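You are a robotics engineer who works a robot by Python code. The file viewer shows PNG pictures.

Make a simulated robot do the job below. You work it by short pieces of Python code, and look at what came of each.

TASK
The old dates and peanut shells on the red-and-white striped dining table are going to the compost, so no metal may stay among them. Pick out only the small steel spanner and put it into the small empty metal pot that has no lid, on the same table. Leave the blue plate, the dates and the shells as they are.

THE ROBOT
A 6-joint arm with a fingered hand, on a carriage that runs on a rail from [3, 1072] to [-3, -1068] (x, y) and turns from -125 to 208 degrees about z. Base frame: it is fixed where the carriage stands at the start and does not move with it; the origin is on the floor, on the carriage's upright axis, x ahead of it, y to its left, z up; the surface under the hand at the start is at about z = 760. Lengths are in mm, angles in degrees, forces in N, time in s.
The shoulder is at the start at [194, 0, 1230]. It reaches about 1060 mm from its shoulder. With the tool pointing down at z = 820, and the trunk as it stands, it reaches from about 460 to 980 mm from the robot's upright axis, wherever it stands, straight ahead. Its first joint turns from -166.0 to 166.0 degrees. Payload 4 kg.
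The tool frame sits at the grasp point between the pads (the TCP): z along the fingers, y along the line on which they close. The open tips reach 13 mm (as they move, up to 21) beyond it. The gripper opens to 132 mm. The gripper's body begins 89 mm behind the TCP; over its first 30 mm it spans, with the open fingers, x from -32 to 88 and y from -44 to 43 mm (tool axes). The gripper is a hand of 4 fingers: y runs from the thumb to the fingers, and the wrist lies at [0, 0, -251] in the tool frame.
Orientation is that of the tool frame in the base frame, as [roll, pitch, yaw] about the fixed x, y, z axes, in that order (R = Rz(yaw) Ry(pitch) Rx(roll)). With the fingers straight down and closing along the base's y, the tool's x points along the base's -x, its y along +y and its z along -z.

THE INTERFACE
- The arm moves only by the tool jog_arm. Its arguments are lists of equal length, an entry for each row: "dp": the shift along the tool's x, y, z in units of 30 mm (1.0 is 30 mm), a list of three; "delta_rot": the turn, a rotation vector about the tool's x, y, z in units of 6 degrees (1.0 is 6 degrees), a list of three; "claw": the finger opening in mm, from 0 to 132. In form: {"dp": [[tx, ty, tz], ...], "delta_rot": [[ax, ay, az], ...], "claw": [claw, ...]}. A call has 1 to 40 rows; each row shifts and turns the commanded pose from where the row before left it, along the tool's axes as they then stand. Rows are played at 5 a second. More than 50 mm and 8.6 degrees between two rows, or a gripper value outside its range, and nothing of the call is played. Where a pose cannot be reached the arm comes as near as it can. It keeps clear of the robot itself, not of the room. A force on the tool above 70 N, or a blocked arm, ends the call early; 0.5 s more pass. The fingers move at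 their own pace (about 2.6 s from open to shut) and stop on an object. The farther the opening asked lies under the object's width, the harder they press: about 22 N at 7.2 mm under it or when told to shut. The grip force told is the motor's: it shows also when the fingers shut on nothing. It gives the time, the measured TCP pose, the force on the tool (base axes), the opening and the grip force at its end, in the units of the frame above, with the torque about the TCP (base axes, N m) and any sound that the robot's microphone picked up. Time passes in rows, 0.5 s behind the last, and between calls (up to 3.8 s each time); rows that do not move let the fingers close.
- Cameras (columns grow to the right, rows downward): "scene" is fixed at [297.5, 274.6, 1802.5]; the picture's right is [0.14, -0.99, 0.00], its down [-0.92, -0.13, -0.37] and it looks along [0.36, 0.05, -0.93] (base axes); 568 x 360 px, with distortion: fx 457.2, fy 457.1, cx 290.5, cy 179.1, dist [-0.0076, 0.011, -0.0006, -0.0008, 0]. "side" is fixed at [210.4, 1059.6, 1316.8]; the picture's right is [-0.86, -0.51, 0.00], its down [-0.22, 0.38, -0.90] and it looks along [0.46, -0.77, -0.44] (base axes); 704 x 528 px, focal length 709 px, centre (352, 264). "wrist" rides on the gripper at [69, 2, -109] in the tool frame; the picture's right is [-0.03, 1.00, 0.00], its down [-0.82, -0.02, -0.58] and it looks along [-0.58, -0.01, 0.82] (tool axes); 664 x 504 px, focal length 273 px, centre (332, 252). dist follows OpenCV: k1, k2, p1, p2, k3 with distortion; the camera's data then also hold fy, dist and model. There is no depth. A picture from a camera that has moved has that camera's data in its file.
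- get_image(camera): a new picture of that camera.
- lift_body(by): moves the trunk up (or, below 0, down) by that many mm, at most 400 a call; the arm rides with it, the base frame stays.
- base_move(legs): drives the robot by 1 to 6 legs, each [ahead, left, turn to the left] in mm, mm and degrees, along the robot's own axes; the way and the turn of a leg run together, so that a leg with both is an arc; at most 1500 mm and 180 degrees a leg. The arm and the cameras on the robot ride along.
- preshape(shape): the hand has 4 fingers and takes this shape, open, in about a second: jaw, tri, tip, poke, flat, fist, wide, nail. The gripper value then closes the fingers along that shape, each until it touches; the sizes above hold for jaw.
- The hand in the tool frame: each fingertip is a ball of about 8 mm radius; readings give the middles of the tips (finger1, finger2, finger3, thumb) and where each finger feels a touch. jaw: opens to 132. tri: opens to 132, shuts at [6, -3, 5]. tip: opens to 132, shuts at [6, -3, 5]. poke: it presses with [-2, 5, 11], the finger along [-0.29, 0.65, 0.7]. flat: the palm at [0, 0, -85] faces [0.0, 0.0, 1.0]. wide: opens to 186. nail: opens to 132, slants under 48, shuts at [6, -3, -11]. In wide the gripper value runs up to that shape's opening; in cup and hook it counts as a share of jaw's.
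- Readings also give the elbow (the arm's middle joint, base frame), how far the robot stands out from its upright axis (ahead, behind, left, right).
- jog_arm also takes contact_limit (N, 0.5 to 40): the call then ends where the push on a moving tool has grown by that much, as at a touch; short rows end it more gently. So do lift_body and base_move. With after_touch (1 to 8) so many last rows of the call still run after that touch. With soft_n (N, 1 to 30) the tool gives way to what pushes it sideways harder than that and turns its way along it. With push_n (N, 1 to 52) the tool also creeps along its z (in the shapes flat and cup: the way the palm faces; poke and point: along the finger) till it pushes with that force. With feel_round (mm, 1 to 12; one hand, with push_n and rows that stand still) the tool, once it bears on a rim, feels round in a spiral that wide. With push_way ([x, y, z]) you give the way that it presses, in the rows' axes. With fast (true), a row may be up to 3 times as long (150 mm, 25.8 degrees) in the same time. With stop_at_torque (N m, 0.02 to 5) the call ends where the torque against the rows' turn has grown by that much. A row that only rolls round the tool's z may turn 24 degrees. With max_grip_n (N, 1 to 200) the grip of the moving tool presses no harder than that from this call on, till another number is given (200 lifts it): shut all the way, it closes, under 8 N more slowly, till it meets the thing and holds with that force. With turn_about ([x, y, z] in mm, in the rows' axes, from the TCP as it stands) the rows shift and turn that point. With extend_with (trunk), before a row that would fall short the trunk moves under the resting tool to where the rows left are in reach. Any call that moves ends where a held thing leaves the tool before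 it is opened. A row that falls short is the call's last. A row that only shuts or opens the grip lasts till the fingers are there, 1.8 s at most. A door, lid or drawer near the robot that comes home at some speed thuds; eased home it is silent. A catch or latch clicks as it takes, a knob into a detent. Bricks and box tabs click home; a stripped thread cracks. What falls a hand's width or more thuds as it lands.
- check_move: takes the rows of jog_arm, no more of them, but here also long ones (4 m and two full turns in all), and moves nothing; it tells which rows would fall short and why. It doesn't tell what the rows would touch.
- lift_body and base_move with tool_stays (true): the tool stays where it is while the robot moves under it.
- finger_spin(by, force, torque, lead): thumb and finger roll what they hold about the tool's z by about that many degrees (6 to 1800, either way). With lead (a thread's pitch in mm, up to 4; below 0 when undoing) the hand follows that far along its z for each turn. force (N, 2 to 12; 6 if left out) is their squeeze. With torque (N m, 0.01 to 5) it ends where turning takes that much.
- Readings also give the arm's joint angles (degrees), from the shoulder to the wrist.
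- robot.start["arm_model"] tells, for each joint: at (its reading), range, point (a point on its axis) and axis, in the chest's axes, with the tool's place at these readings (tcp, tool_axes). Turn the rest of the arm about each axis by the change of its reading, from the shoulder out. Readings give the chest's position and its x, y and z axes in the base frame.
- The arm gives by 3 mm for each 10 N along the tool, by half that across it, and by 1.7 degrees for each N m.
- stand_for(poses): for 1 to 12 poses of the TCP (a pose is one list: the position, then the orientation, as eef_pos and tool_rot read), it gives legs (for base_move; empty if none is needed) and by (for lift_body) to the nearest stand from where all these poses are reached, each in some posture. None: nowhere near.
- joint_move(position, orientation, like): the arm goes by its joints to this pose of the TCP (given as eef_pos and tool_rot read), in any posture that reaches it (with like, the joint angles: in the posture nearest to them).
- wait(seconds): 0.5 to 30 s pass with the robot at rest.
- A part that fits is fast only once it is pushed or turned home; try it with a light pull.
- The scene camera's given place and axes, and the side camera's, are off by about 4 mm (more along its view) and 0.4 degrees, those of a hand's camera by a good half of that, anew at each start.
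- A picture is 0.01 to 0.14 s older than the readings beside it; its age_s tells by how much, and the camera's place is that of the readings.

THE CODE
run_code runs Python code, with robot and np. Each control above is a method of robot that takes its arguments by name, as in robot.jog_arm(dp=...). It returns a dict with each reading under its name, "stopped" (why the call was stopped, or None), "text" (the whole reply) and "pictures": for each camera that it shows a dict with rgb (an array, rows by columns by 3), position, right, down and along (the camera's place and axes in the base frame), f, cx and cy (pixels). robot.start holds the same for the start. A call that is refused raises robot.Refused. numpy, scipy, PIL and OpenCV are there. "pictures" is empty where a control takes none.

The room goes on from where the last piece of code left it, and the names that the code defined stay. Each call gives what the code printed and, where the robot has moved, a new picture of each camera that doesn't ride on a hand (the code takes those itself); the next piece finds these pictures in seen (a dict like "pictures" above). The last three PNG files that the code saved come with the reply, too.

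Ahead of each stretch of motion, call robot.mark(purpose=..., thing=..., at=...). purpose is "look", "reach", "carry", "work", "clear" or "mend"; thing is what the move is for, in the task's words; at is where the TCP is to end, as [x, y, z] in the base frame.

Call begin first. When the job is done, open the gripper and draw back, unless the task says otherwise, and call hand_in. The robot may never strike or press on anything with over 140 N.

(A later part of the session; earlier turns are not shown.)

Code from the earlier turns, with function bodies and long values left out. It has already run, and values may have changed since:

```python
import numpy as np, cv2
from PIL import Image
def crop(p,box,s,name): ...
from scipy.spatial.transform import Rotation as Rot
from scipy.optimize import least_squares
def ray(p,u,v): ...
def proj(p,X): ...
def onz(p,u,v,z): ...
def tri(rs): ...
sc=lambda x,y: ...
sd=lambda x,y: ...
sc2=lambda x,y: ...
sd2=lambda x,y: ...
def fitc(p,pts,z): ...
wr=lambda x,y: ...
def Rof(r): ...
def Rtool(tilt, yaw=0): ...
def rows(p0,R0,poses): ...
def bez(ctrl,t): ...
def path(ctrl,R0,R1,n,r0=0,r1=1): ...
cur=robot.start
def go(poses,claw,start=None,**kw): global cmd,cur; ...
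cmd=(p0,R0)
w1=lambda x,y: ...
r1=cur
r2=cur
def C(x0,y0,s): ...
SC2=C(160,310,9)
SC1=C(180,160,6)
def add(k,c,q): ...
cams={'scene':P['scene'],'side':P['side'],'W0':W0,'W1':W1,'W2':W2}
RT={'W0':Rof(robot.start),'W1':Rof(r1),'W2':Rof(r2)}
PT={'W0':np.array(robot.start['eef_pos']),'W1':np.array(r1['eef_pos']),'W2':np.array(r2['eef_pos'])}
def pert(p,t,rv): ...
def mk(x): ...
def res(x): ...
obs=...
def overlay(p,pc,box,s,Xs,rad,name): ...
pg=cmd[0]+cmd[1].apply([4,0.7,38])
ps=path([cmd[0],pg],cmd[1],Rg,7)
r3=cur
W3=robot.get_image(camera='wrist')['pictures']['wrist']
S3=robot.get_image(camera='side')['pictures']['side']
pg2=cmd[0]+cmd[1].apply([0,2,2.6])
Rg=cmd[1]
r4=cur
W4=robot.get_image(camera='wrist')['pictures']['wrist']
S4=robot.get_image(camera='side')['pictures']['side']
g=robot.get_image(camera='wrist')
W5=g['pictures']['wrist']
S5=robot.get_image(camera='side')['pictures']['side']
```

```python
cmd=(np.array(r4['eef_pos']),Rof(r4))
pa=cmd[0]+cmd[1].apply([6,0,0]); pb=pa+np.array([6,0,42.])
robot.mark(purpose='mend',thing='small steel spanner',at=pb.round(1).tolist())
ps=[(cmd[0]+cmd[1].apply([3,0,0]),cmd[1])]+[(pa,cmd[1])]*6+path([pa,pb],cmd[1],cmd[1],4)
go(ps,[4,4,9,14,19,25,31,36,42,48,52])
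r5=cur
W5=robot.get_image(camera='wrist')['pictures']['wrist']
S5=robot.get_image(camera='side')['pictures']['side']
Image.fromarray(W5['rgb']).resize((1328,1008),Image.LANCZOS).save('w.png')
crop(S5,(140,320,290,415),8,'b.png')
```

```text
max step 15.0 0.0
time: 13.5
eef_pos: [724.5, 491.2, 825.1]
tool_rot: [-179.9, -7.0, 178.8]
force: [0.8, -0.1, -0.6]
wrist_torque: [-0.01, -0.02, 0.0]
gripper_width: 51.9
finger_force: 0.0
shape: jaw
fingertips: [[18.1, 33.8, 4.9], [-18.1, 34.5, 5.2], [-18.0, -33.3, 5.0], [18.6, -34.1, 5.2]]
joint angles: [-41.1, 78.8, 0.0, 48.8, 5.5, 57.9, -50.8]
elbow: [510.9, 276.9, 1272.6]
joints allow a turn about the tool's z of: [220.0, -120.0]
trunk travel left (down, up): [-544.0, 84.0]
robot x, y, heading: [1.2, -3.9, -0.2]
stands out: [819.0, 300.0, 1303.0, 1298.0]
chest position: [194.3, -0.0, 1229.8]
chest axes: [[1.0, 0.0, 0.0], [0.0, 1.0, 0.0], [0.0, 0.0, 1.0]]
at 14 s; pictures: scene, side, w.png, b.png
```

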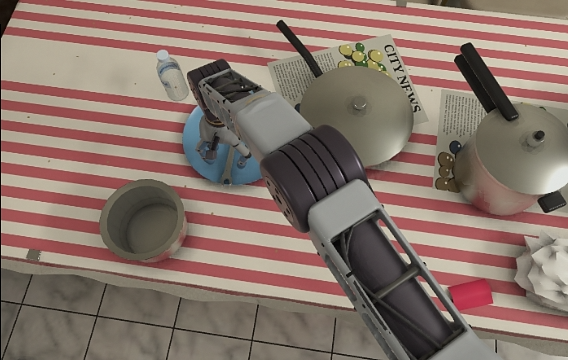

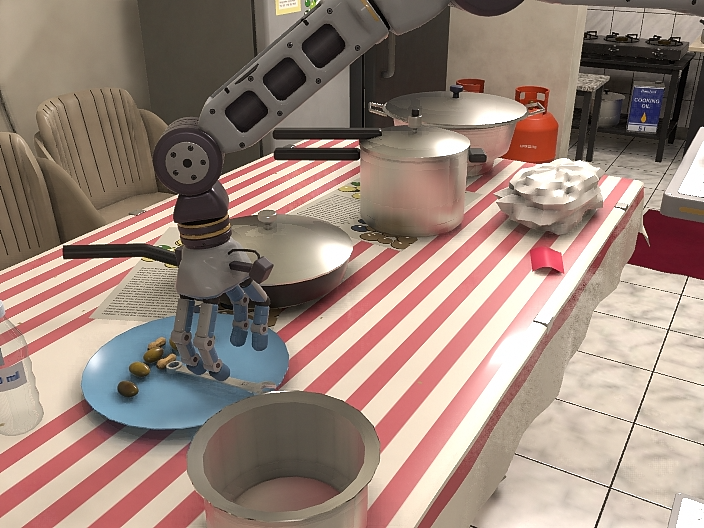

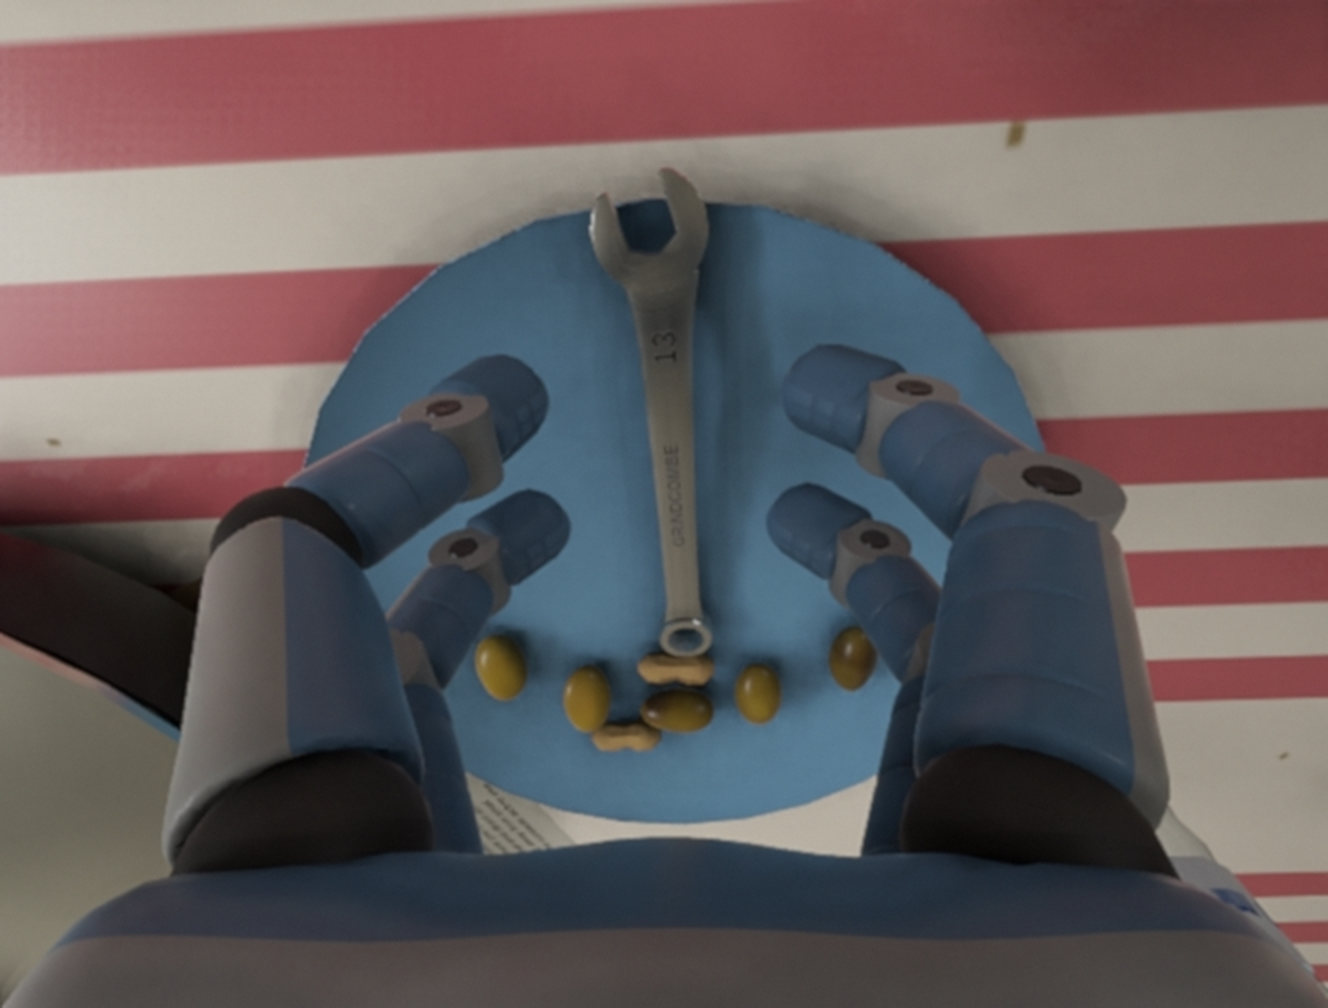

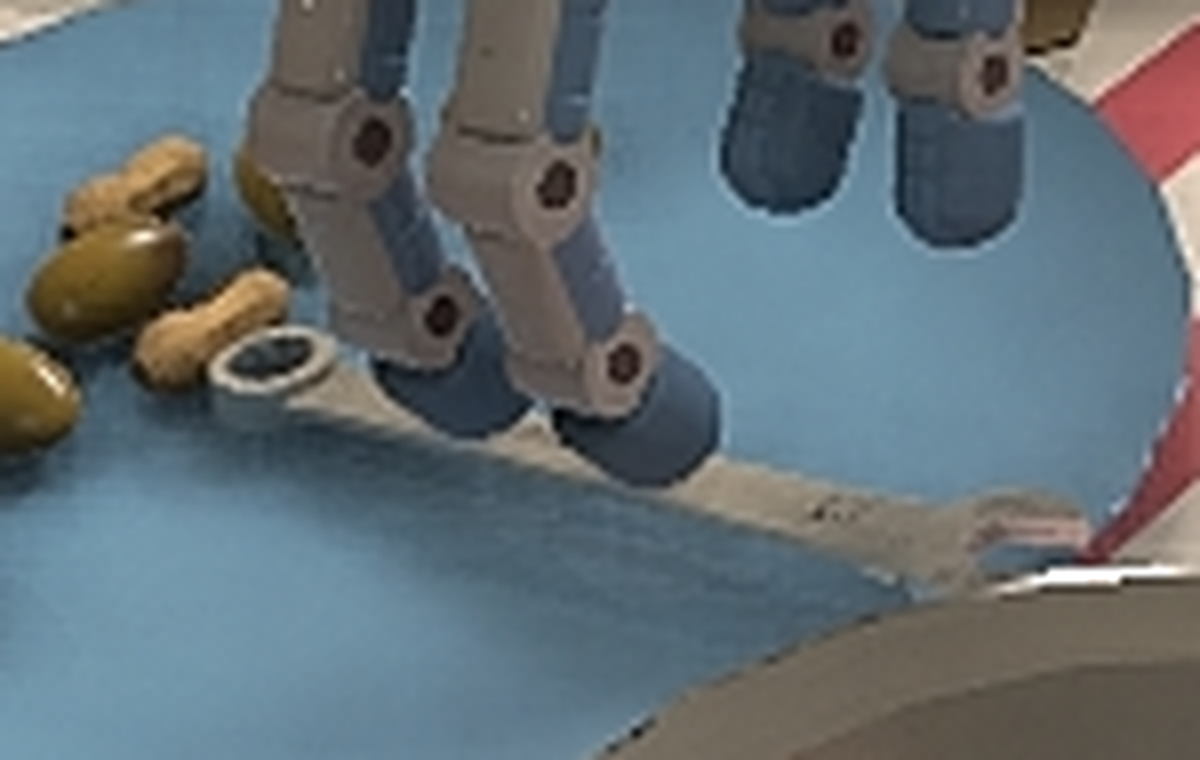

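```python
robot.mark(purpose='reach',thing='small steel spanner',at=[738,493,778])
r=robot.preshape(shape='nail');print(r['text'])
pc=cmd[0]+cmd[1].apply([-14,3,6]); Rc=cmd[1]*Rot.from_euler('z',-2.5,degrees=True)
ps=path([cmd[0],pc],cmd[1],Rc,9)
go(ps,[26]*9)
r6=cur
W6=robot.get_image(camera='wrist')['pictures']['wrist']
S6=robot.get_image(camera='side')['pictures']['side']
Image.fromarray(W6['rgb']).resize((1328,1008),Image.LANCZOS).save('w.png')
crop(S6,(140,270,290,415),7,'b.png')
```

```text
time: 14.4
eef_pos: [724.1, 490.6, 824.8]
tool_rot: [-179.9, -7.0, 178.8]
force: [0.7, -0.2, -0.2]
wrist_torque: [0.0, -0.01, -0.03]
gripper_width: 126.8
finger_force: 0.0
shape: nail
fingertips: [[17.9, 73.0, 6.4], [-17.7, 72.5, 6.4], [-18.2, -73.2, 6.2], [17.7, -72.3, 5.7]]
joint angles: [-41.1, 78.9, 0.0, 48.6, 5.5, 57.9, -50.8]
elbow: [511.2, 279.4, 1271.7]
trunk travel left (down, up): [-544.0, 84.0]
robot x, y, heading: [1.2, -3.9, -0.2]
stands out: [819.0, 300.0, 1303.0, 1298.0]
chest position: [194.3, -0.0, 1229.8]
chest axes: [[1.0, 0.0, 0.0], [0.0, 1.0, 0.0], [0.0, 0.0, 1.0]]
max step 2.4 0.4
time: 16.7
eef_pos: [735.1, 494.5, 818.8]
tool_rot: [179.6, -7.2, -178.5]
force: [0.0, -0.6, -0.4]
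wrist_torque: [-0.01, 0.0, 0.05]
gripper_width: 28.9
finger_force: 0.0
shape: nail
fingertips: [[18.0, 20.8, -10.9], [-17.8, 20.8, -11.2], [-18.0, -20.7, -10.8], [18.1, -23.7, -10.5]]
joint angles: [-40.7, 82.0, 0.0, 42.7, 5.5, 60.8, -53.7]
elbow: [518.1, 276.7, 1249.3]
joints allow a turn about the tool's z of: [220.0, -120.0]
trunk travel left (down, up): [-544.0, 84.0]
robot x, y, heading: [1.2, -3.9, -0.2]
stands out: [831.0, 300.0, 1303.0, 1298.0]
chest position: [194.3, -0.0, 1229.8]
chest axes: [[1.0, 0.0, 0.0], [0.0, 1.0, 0.0], [0.0, 0.0, 1.0]]
at 17 s; pictures: scene, side, w.png, b.png
```

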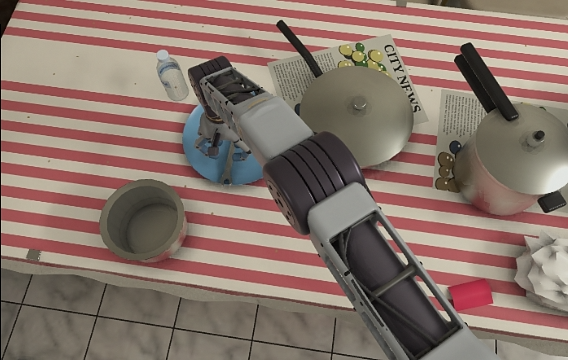

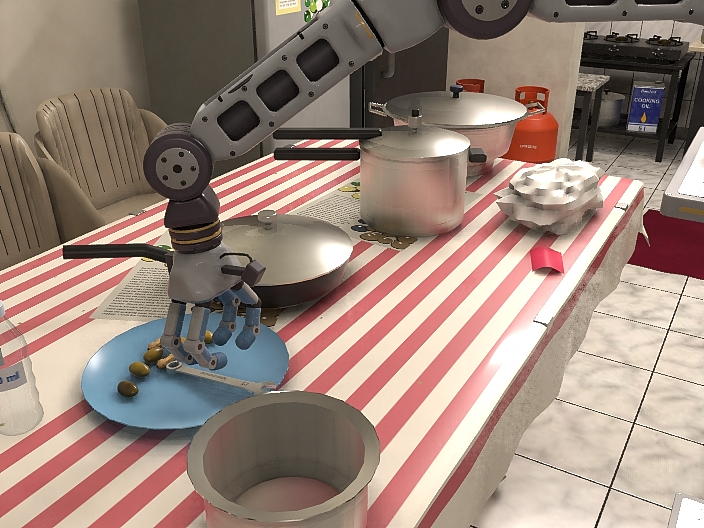

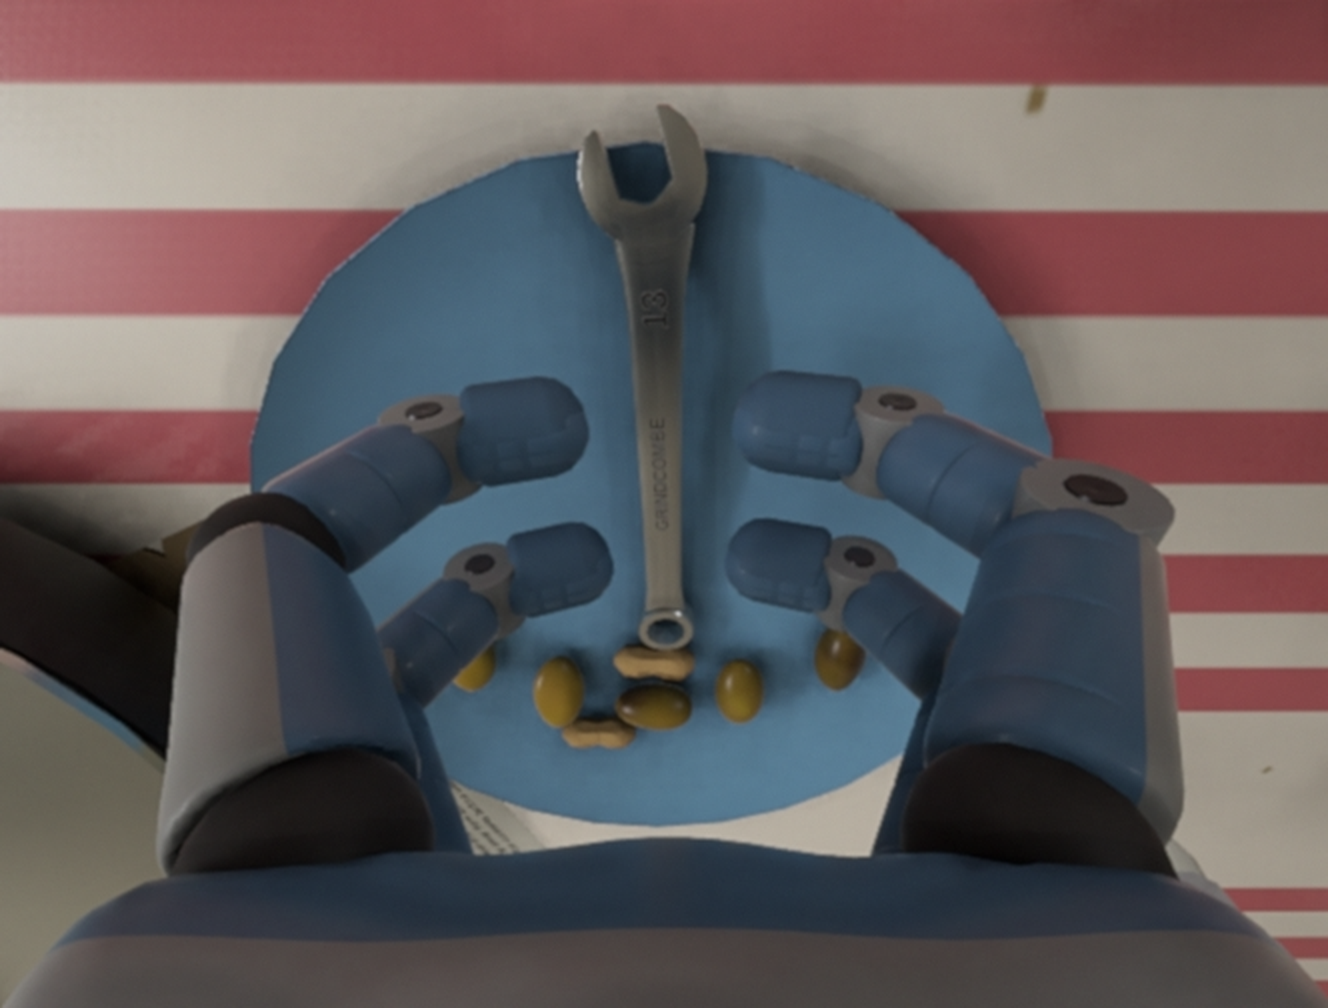

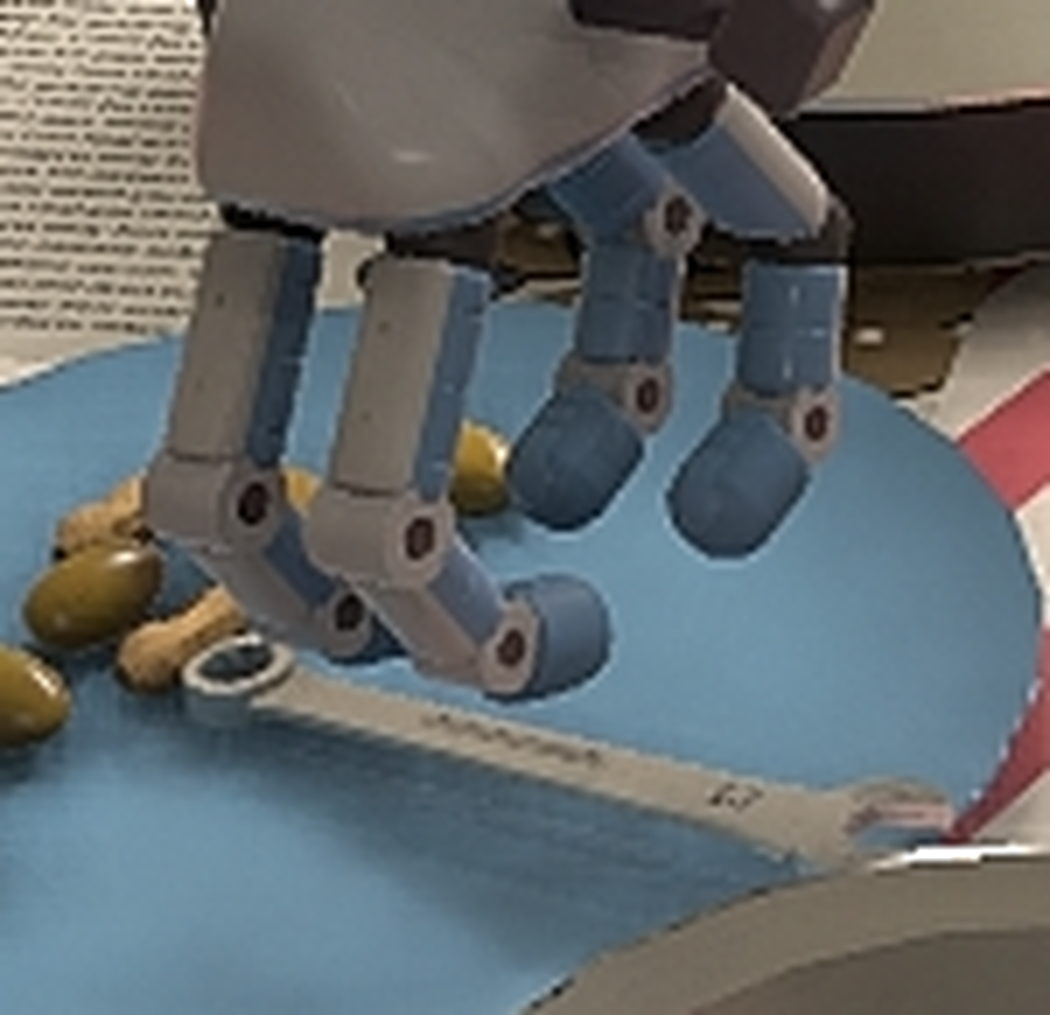

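```python
SC3=C(160,330,9);SC5=C(140,320,8);SC6=C(140,270,7)
pins={'W1':(r1,SC1,[((894,387),(326,785)),((859,538),(186,759)),((478,546),(459,594)),((452,407),(579,604))]),
'W2':(r2,SC2,[((882,386),(520,488)),((851,537),(314,438)),((487,544),(706,160)),((474,405),(874,195))]),
'W3':(r3,SC3,[((856,386),(608,522)),((828,537),(408,467)),((506,543),(758,209)),((493,404),(920,247))]),
'W5':(r5,SC5,[((914,387),(622,364)),((874,539),(441,315)),((463,546),(845,40)),((443,407),(993,73))]),
'W6':(r6,SC6,[((896,402),(512,648)),((857,556),(348,612)),((480,564),(648,397)),((423,410),(816,424))])}
for k in [k for k in obs if k[0] in 'gh']: del obs[k]
for c,(r,S,L) in pins.items():
    for i,(a,b) in enumerate(L): add(f'pin{c}{i}',c,w1(*a));add(f'pin{c}{i}','side',S(*b))
for k,q in {'13':(671,367),'ring':(680,706),'G':(677,604),'E':(673,486),'tipL':(603,155),'tipR':(676,125),'nR':(719,266),'crumb':(1123,113)}.items(): add(k,'W3',w1(*q))
for k,q in {'13':(665,348),'ring':(686,636),'G':(679,544),'E':(671,446),'tipL':(606,194),'tipR':(661,168),'nR':(697,267)}.items(): add('n'+k,'W5',w1(*q))
for k,q in {'13':(655,309),'ring':(666,627),'G':(662,529),'E':(657,420),'tipL':(596,130),'tipR':(658,105),'nR':(693,224)}.items(): add('n'+k,'W6',w1(*q))
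for k,q in {'13':(735,797),'ring':(238,665),'G':(422,716),'E':(604,762),'tipL':(947,803)}.items(): add('n'+k,'side',SC6(*q))
del obs['ntipR'],obs['nnR']
add('crumb','W5',w1(1016,134));add('crumb','W6',w1(1036,99));add('crumb2','W5',w1(54,442))
WN=['W0','W1','W2','W3','W5','W6']
cams.update(W3=W3,W5=W5,W6=W6)
for c,r in (('W3',r3),('W5',r5),('W6',r6)): RT[c]=Rof(r);PT[c]=np.array(r['eef_pos'])
keys=list(obs)
X0=np.array([tri([ray(cams[c],*q) for c,q in obs[k].items()])[0] for k in keys])
NP=18+6*len(WN)
def mk(x):
    cs={'scene':pert(cams['scene'],x[0:3],x[3:6]),'side':pert(cams['side'],x[6:9],x[9:12])};tp={}
    for i,c in enumerate(WN):
        e=x[18+6*i:24+6*i];Q=Rot.from_rotvec(np.radians(e[3:]))
        q=pert(cams[c],RT[c].apply(x[12:15])+e[:3],RT[c].apply(x[15:18])+e[3:])
        q['position']=PT[c]+e[:3]+Q.apply(q['position']-e[:3]-PT[c])
        cs[c]=q;tp[c]=(PT[c]+e[:3],Q*RT[c])
    return cs,tp
sig=np.r_[[3]*3,[.3]*3,[3]*3,[.3]*3,[2]*3,[.2]*3,([.5]*3+[.08]*3)*len(WN)]
def res(x):
    cs,tp=mk(x);X=dict(zip(keys,x[NP+2:].reshape(-1,3)));o=[x[:NP]/sig]
    for k in keys:
        for c,q in obs[k].items(): o.append((proj(cs[c],X[k])[0]-np.array(q)-.25)/.4)
    for c,(r,S,L) in pins.items():
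        for i in range(4):
            d=tp[c][1].inv().apply(X[f'pin{c}{i}']-tp[c][0])-np.array(r['fingertips'][i])
            o.append([(np.hypot(d[1],d[2])-x[NP])/.8,(d[0]-x[NP+1])/.8])
    return np.concatenate(o)
sol=least_squares(res,np.r_[np.zeros(NP),22,8.5,X0.ravel()],loss='soft_l1',max_nfev=40)
print(sol.cost,np.round(sol.x[:18],2).tolist(),sol.x[NP:NP+2])
CS,TP=mk(sol.x);XS=dict(zip(keys,sol.x[NP+2:].reshape(-1,3)))
sdv=dict(zip(keys,np.sqrt(np.diag(np.linalg.inv(sol.jac.T@sol.jac)))[NP+2:].reshape(-1,3)))
for k in keys:
    if k.startswith('pin'):
        c=k[3:5];i=int(k[5]);d=TP[c][1].inv().apply(XS[k]-TP[c][0])-np.array(pins[c][0]['fingertips'][i])
        print(k,d,round(np.degrees(np.arctan2(abs(d[1]),-d[2]))))
    else: print(k,XS[k],sdv[k],TP['W6'][1].inv().apply(XS[k]-TP['W6'][0]))
print(TP['W6'][0],cmd[0])
```

```text
62.583603469704826 [-0.49, 0.1, 1.07, 0.35, -0.26, -0.06, 1.42, -1.49, -1.03, 0.36, 0.09, -0.13, -0.02, -1.71, 0.55, -0.04, -0.1, 0.05] [21.9  7.1]
ring [819.1 488.9 772. ] [2.2 0.5 1.3] [-88.7  -8.   35.6]
d1 [839.1 562.1 771.6] [2.4 0.9 1.6] [-110.6   64.6   33.8]
d2 [857.2 523.7 772.5] [2.3 0.6 1.3] [-127.4   25.7   30.5]
d3 [865.7 488.7 772.3] [2.3 0.6 1.3] [-135.    -9.5   29.5]
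d4 [856.1 449.2 772.5] [2.2 0.6 1.3] [-124.4  -48.7   30.3]
d5 [837.7 414.1 770.4] [2.2 0.7 1.3] [-105.5  -83.3   34.6]
p1 [839.7 489.1 770.5] [2.2 0.6 1.4] [-109.4   -8.4   34.6]
p2 [884.  463.7 770.7] [2.3 0.6 1.3] [-152.6  -35.    28.7]
13 [699.3 490.9 784.5] [1.9 0.4 1.2] [31.5 -2.9 38.2]
tipL [660.1 480.1 789.8] [1.9 0.5 1.4] [ 71.4 -12.8  37.8]
tipR [656.2 493.6 789.1] [1.9 0.5 2.4] [74.8  0.8 39. ]
nR [679.3 501.2 785.8] [1.9 0.4 1.2] [51.3  7.9 39.4]
nL [682.4 482.3 780.2] [1.9 0.5 2.6] [ 48.  -11.2  44.5]
G [771.1 489.8 776.4] [2.1 0.5 1.4] [-40.6  -5.9  37.3]
E [731.1 489.9 779.5] [2.  0.5 1.3] [-0.6 -4.8 39.2]
crumb [655.4 591.1 759.3] [1.9 1.2 2.3] [69.4 98.1 69.1]
crumb2 [732.6 268.9 759.2] [2.1 1.6 1.8] [   1.1 -225.9   58.3]
knob [881.3 195.7 871.9] [2.5 1.5 1.7] [-130.3 -302.1  -72.4]
pinW10 [  8.   13.7 -14.8] 43
pinW11 [  7.6  14.7 -15.5] 43
pinW12 [  6.9 -16.1 -14.8] 47
pinW13 [  8.1  -8.7 -19.5] 24
pinW20 [  9.   16.1 -17.1] 43
pinW21 [  7.8  15.9 -17.1] 43
pinW22 [  7.3 -15.3 -14.2] 47
pinW23 [  8.6  -8.5 -20.2] 23
pinW30 [  7.   16.  -14.5] 48
pinW31 [  5.8  16.  -14.7] 47
pinW32 [  6.7 -15.2 -15. ] 45
pinW33 [  6.9  -9.9 -19.7] 27
pinW50 [  7.5  14.  -17.5] 39
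pinW51 [  6.8  12.9 -18. ] 36
pinW52 [  6.6 -14.3 -17.1] 40
pinW53 [  6.8  -7.2 -21.1] 19
pinW60 [ 6.9 21.1 -6.5] 73
pinW61 [ 5.9 20.6 -6. ] 74
pinW62 [  6.5 -21.1  -7. ] 72
pinW63 [  6.6 -21.3  -5.2] 76
n13 [704.  491.4 783.6] [1.9 0.5 1.2] [26.8 -2.6 38.5]
nring [821.8 494.4 772.8] [2.4 0.5 1.6] [-91.5  -2.6  34.5]
nG [775.5 493.1 776.5] [2.2 0.5 1.5] [-45.1  -2.8  36.6]
nE [735.7 491.7 780.1] [2.  0.5 1.3] [-5.1 -3.1 38. ]
ntipL [665.3 478.7 788.4] [1.9 0.5 1.2] [ 66.1 -14.3  38.5]
[735.3 494.5 818.5] [735.9 494.7 818.2]
at 17 s; pictures: none, as the robot has not moved
```

```python
pg=cmd[0]+cmd[1].apply([2,-2.5,45.8]); Rg=Rot.from_euler('y',-1.2,degrees=True)*cmd[1]
print(pg,Rg.as_euler('xyz',degrees=True))
robot.mark(purpose='reach',thing='small steel spanner',at=pg.round(1).tolist())
ps=path([cmd[0],pg],cmd[1],Rg,7)+[(pg,Rg)]
go(ps,26)
r7=cur
W7=robot.get_image(camera='wrist')['pictures']['wrist']
S7=robot.get_image(camera='side')['pictures']['side']
Image.fromarray(W7['rgb']).resize((1328,1008),Image.LANCZOS).save('w.png')
crop(S7,(140,320,290,415),8,'b.png')
for k in ['n13','nE','nG']: print(k,Rof(r7).inv().apply(XS[k]-np.array(r7['eef_pos'])))
```

```text
[728.4 492.2 772.9] [ 179.8   -5.8 -178.7]
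max step 10.4 0.3
time: 18.7
eef_pos: [728.3, 490.7, 773.0]
tool_rot: [179.9, -5.8, -178.6]
force: [-0.2, -0.4, 0.7]
wrist_torque: [-0.01, -0.01, -0.02]
gripper_width: 25.4
finger_force: 0.0
shape: nail
fingertips: [[18.0, 20.8, -10.9], [-17.8, 20.8, -11.2], [-18.0, -20.7, -10.8], [18.3, -20.4, -10.5]]
joint angles: [-41.3, 85.3, 0.0, 42.9, 4.7, 56.4, -52.9]
elbow: [514.1, 278.7, 1224.0]
joints allow a turn about the tool's z of: [220.0, -120.0]
trunk travel left (down, up): [-544.0, 84.0]
robot x, y, heading: [1.2, -3.9, -0.2]
stands out: [818.0, 300.0, 1303.0, 1298.0]
chest position: [194.2, -0.0, 1229.8]
chest axes: [[1.0, 0.0, 0.0], [0.0, 1.0, 0.0], [0.0, 0.0, 1.0]]
n13 [25.2  1.3 -8.1]
nE [-6.7  0.8 -7.9]
nG [-46.7   1.2  -8.3]
at 19 s; pictures: scene, side, w.png, b.png
```

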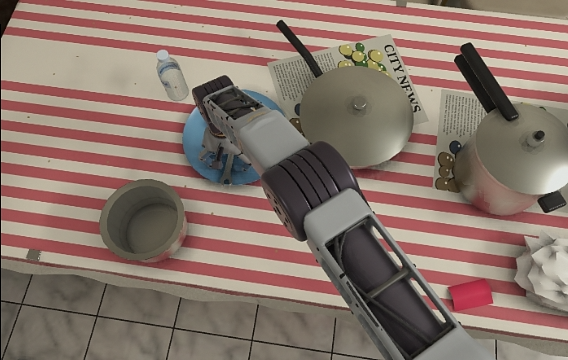

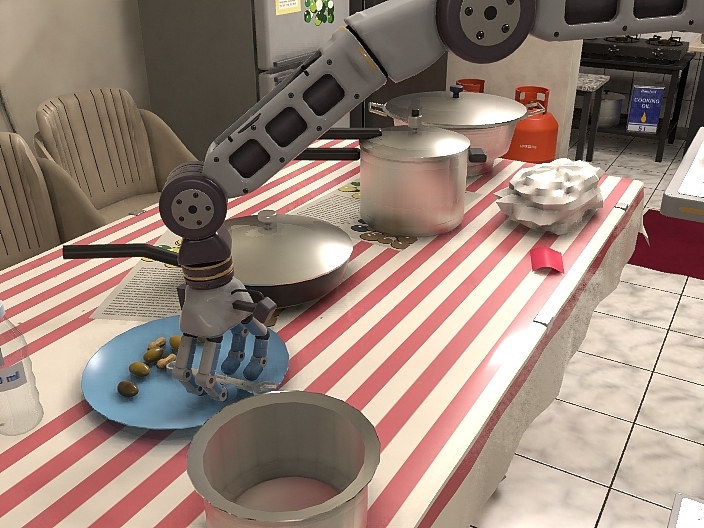

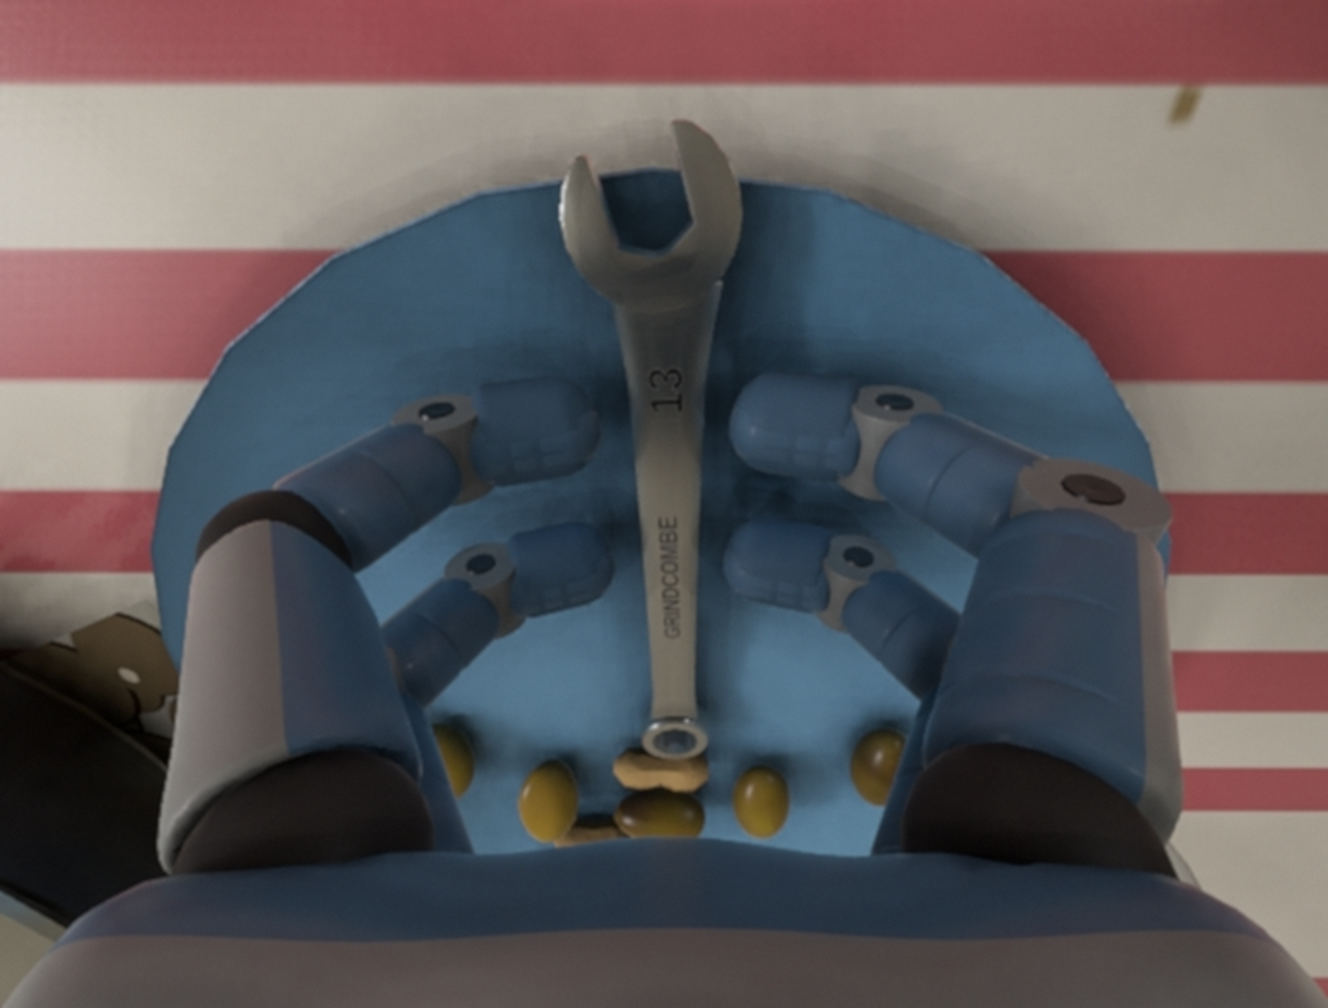

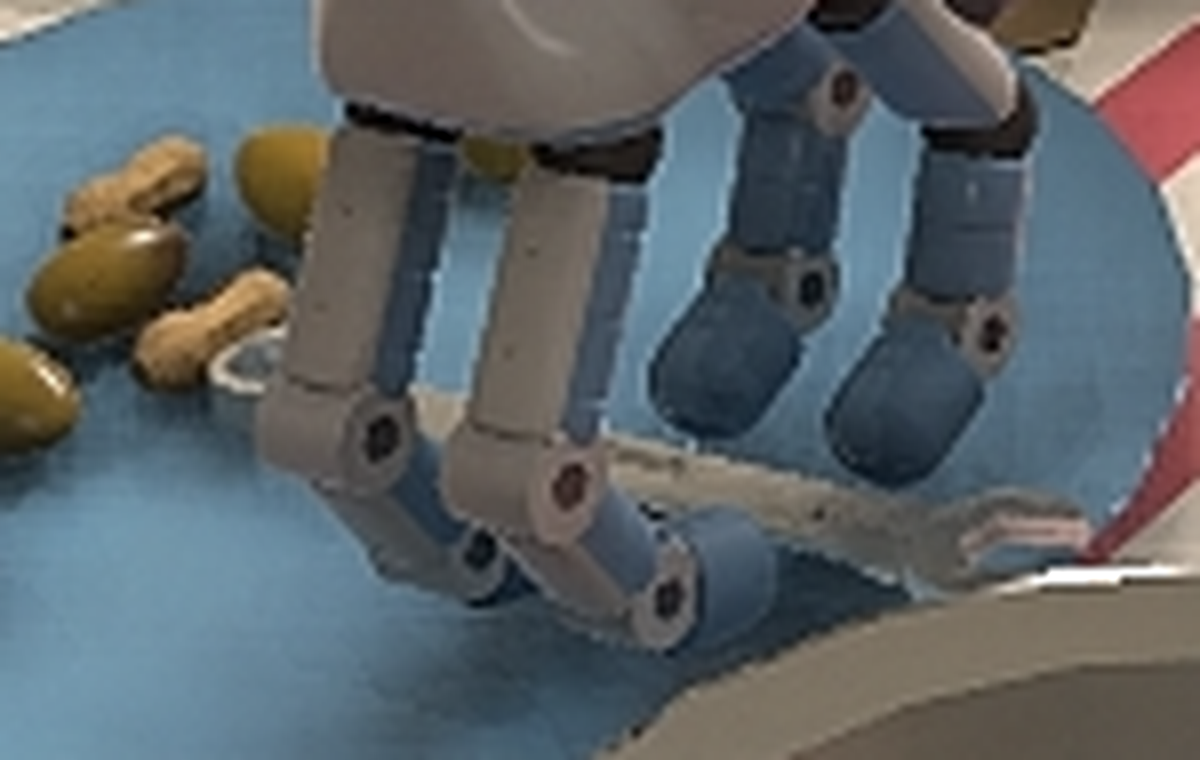

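```python
go([cmd]*3,0,max_grip_n=5)
r8=cur
W8=robot.get_image(camera='wrist')['pictures']['wrist']
S8=robot.get_image(camera='side')['pictures']['side']
Image.fromarray(W8['rgb']).resize((1328,1008),Image.LANCZOS).save('w.png')
crop(S8,(140,320,290,415),8,'b.png')
```

```text
max step 0.0 0.0
time: 20.2
eef_pos: [729.4, 492.1, 774.5]
tool_rot: [179.9, -5.8, -178.6]
force: [-0.1, 0.2, 0.4]
mean force: [0.02, 0.05, 0.68]
wrist_torque: [0.03, 0.0, -0.03]
gripper_width: 10.6
finger_force: 4.6
shape: nail
fingertips: [[18.3, 11.6, -11.7], [-17.5, 12.0, -11.3], [-18.7, -11.4, -11.6], [18.4, -12.7, -11.7]]
touch: [[19.5, 7.6, -5.1], [-18.9, 5.8, -4.6], [-17.5, -6.9, -5.4], [21.6, -7.6, -5.1]]
joint angles: [-41.3, 85.3, 0.0, 42.9, 4.7, 56.5, -52.9]
elbow: [513.2, 281.0, 1226.1]
joints allow a turn about the tool's z of: [220.0, -120.0]
trunk travel left (down, up): [-544.0, 84.0]
robot x, y, heading: [1.2, -3.9, -0.2]
stands out: [818.0, 300.0, 1303.0, 1298.0]
chest position: [194.2, -0.0, 1229.8]
chest axes: [[1.0, 0.0, 0.0], [0.0, 1.0, 0.0], [0.0, 0.0, 1.0]]
at 22 s; pictures: scene, side, w.png, b.png
```

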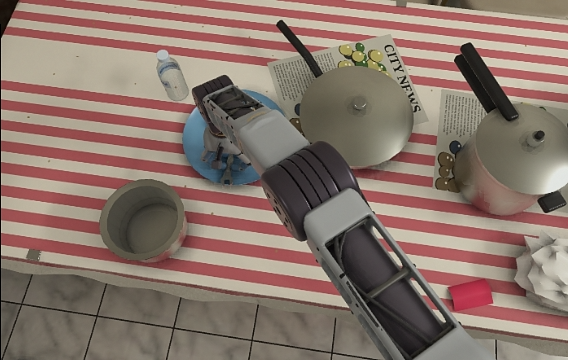

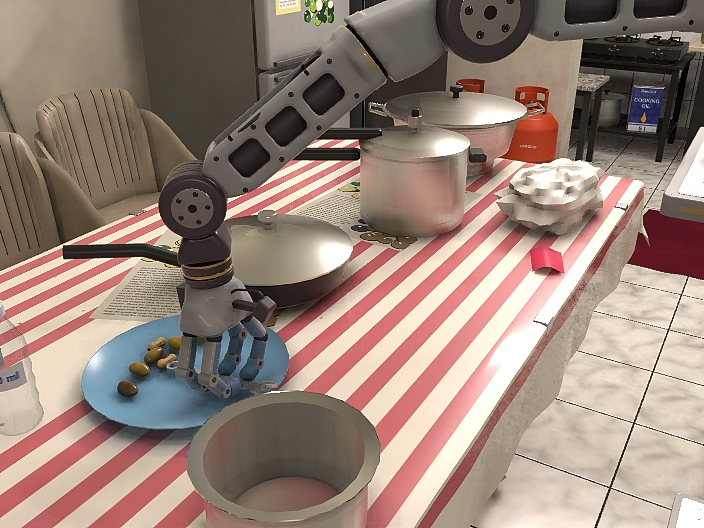

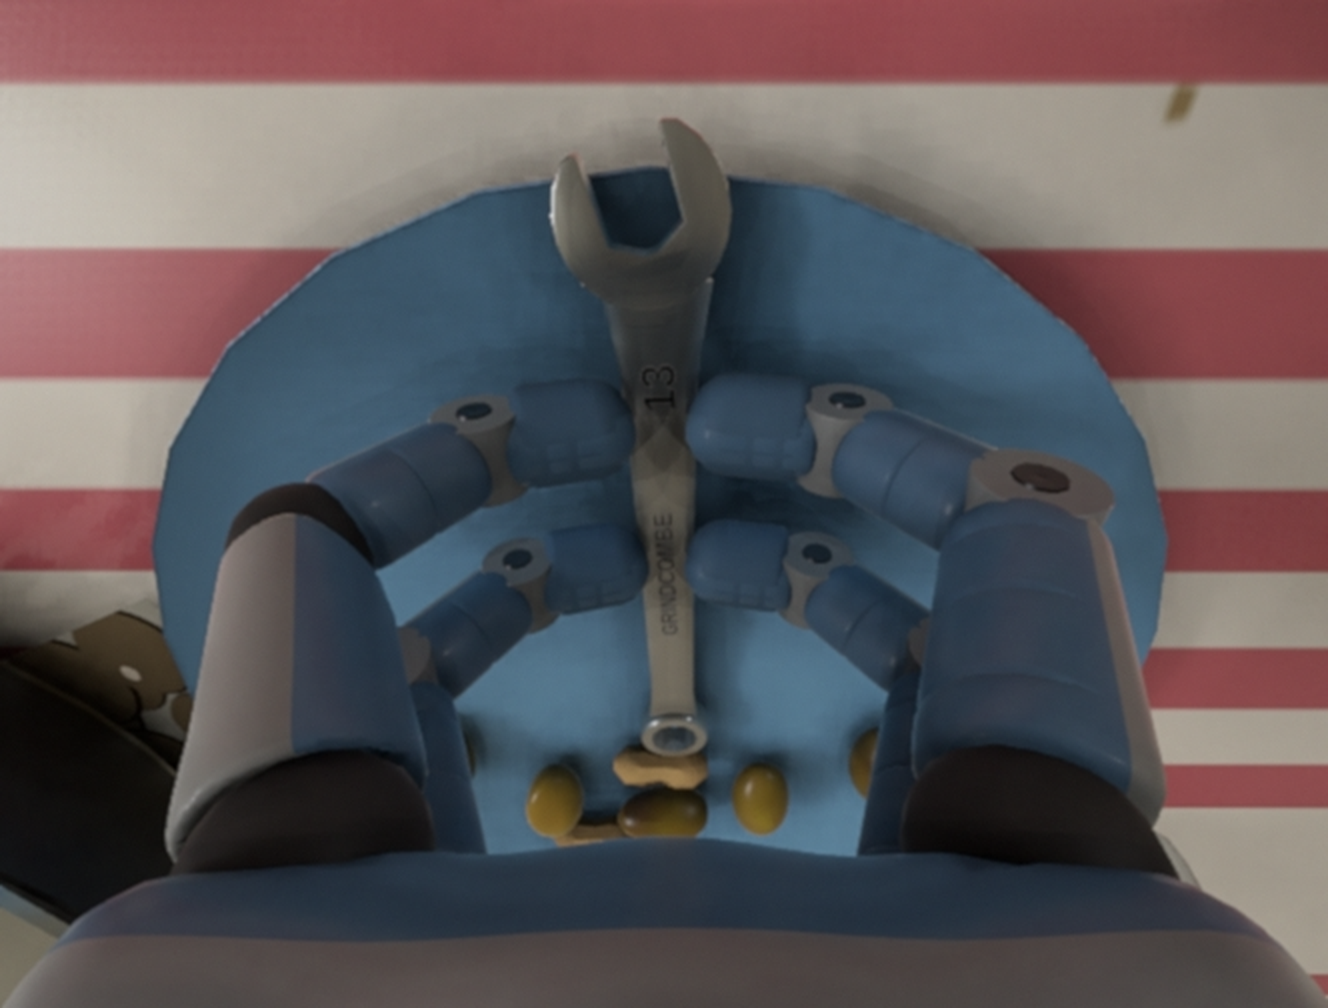

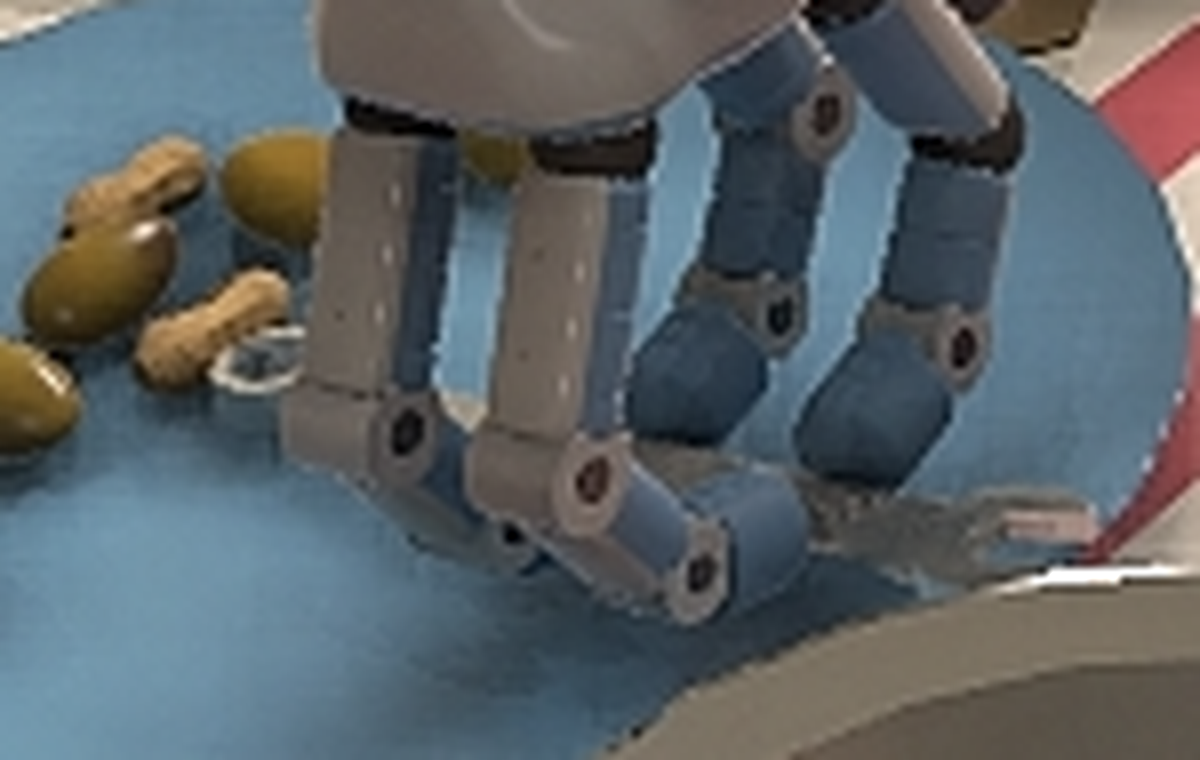

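```python
robot.mark(purpose='carry',thing='small steel spanner',at=[515,645,830])
ps=[(cmd[0]+np.array([-x,0,z]),cmd[1]) for x,z in [(0.3,3),(1,9),(2,17),(2.5,23)]]
go(ps,0,max_grip_n=5)
r9=cur
W9=robot.get_image(camera='wrist')['pictures']['wrist']
S9=robot.get_image(camera='side')['pictures']['side']
Image.fromarray(W9['rgb']).resize((1328,1008),Image.LANCZOS).save('w.png')
crop(S9,(140,320,290,415),8,'b.png')
```

```text
max step 8.1 0.0
time: 22.9
eef_pos: [727.7, 491.7, 797.7]
tool_rot: [179.9, -5.8, -178.6]
force: [-1.0, -0.9, 0.4]
wrist_torque: [0.01, -0.01, -0.01]
gripper_width: 10.1
finger_force: 5.4
shape: nail
fingertips: [[17.5, 12.9, -11.0], [-18.1, 11.3, -10.5], [-18.7, -11.4, -11.6], [18.0, -13.8, -10.7]]
touch: [[17.5, 6.5, -4.5], [-21.0, 6.5, -5.0], [-16.2, -6.3, -4.8], [21.4, -9.8, -5.8]]
joint angles: [-41.3, 81.9, 0.0, 46.5, 4.7, 56.3, -52.9]
elbow: [513.0, 283.6, 1249.7]
joints allow a turn about the tool's z of: [220.0, -120.0]
trunk travel left (down, up): [-544.0, 84.0]
robot x, y, heading: [1.2, -3.9, -0.2]
stands out: [817.0, 300.0, 1303.0, 1298.0]
chest position: [194.4, -0.0, 1229.8]
chest axes: [[1.0, 0.0, -0.0001], [0.0, 1.0, 0.0], [0.0001, 0.0, 1.0]]
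at 23 s; pictures: scene, side, w.png, b.png
```

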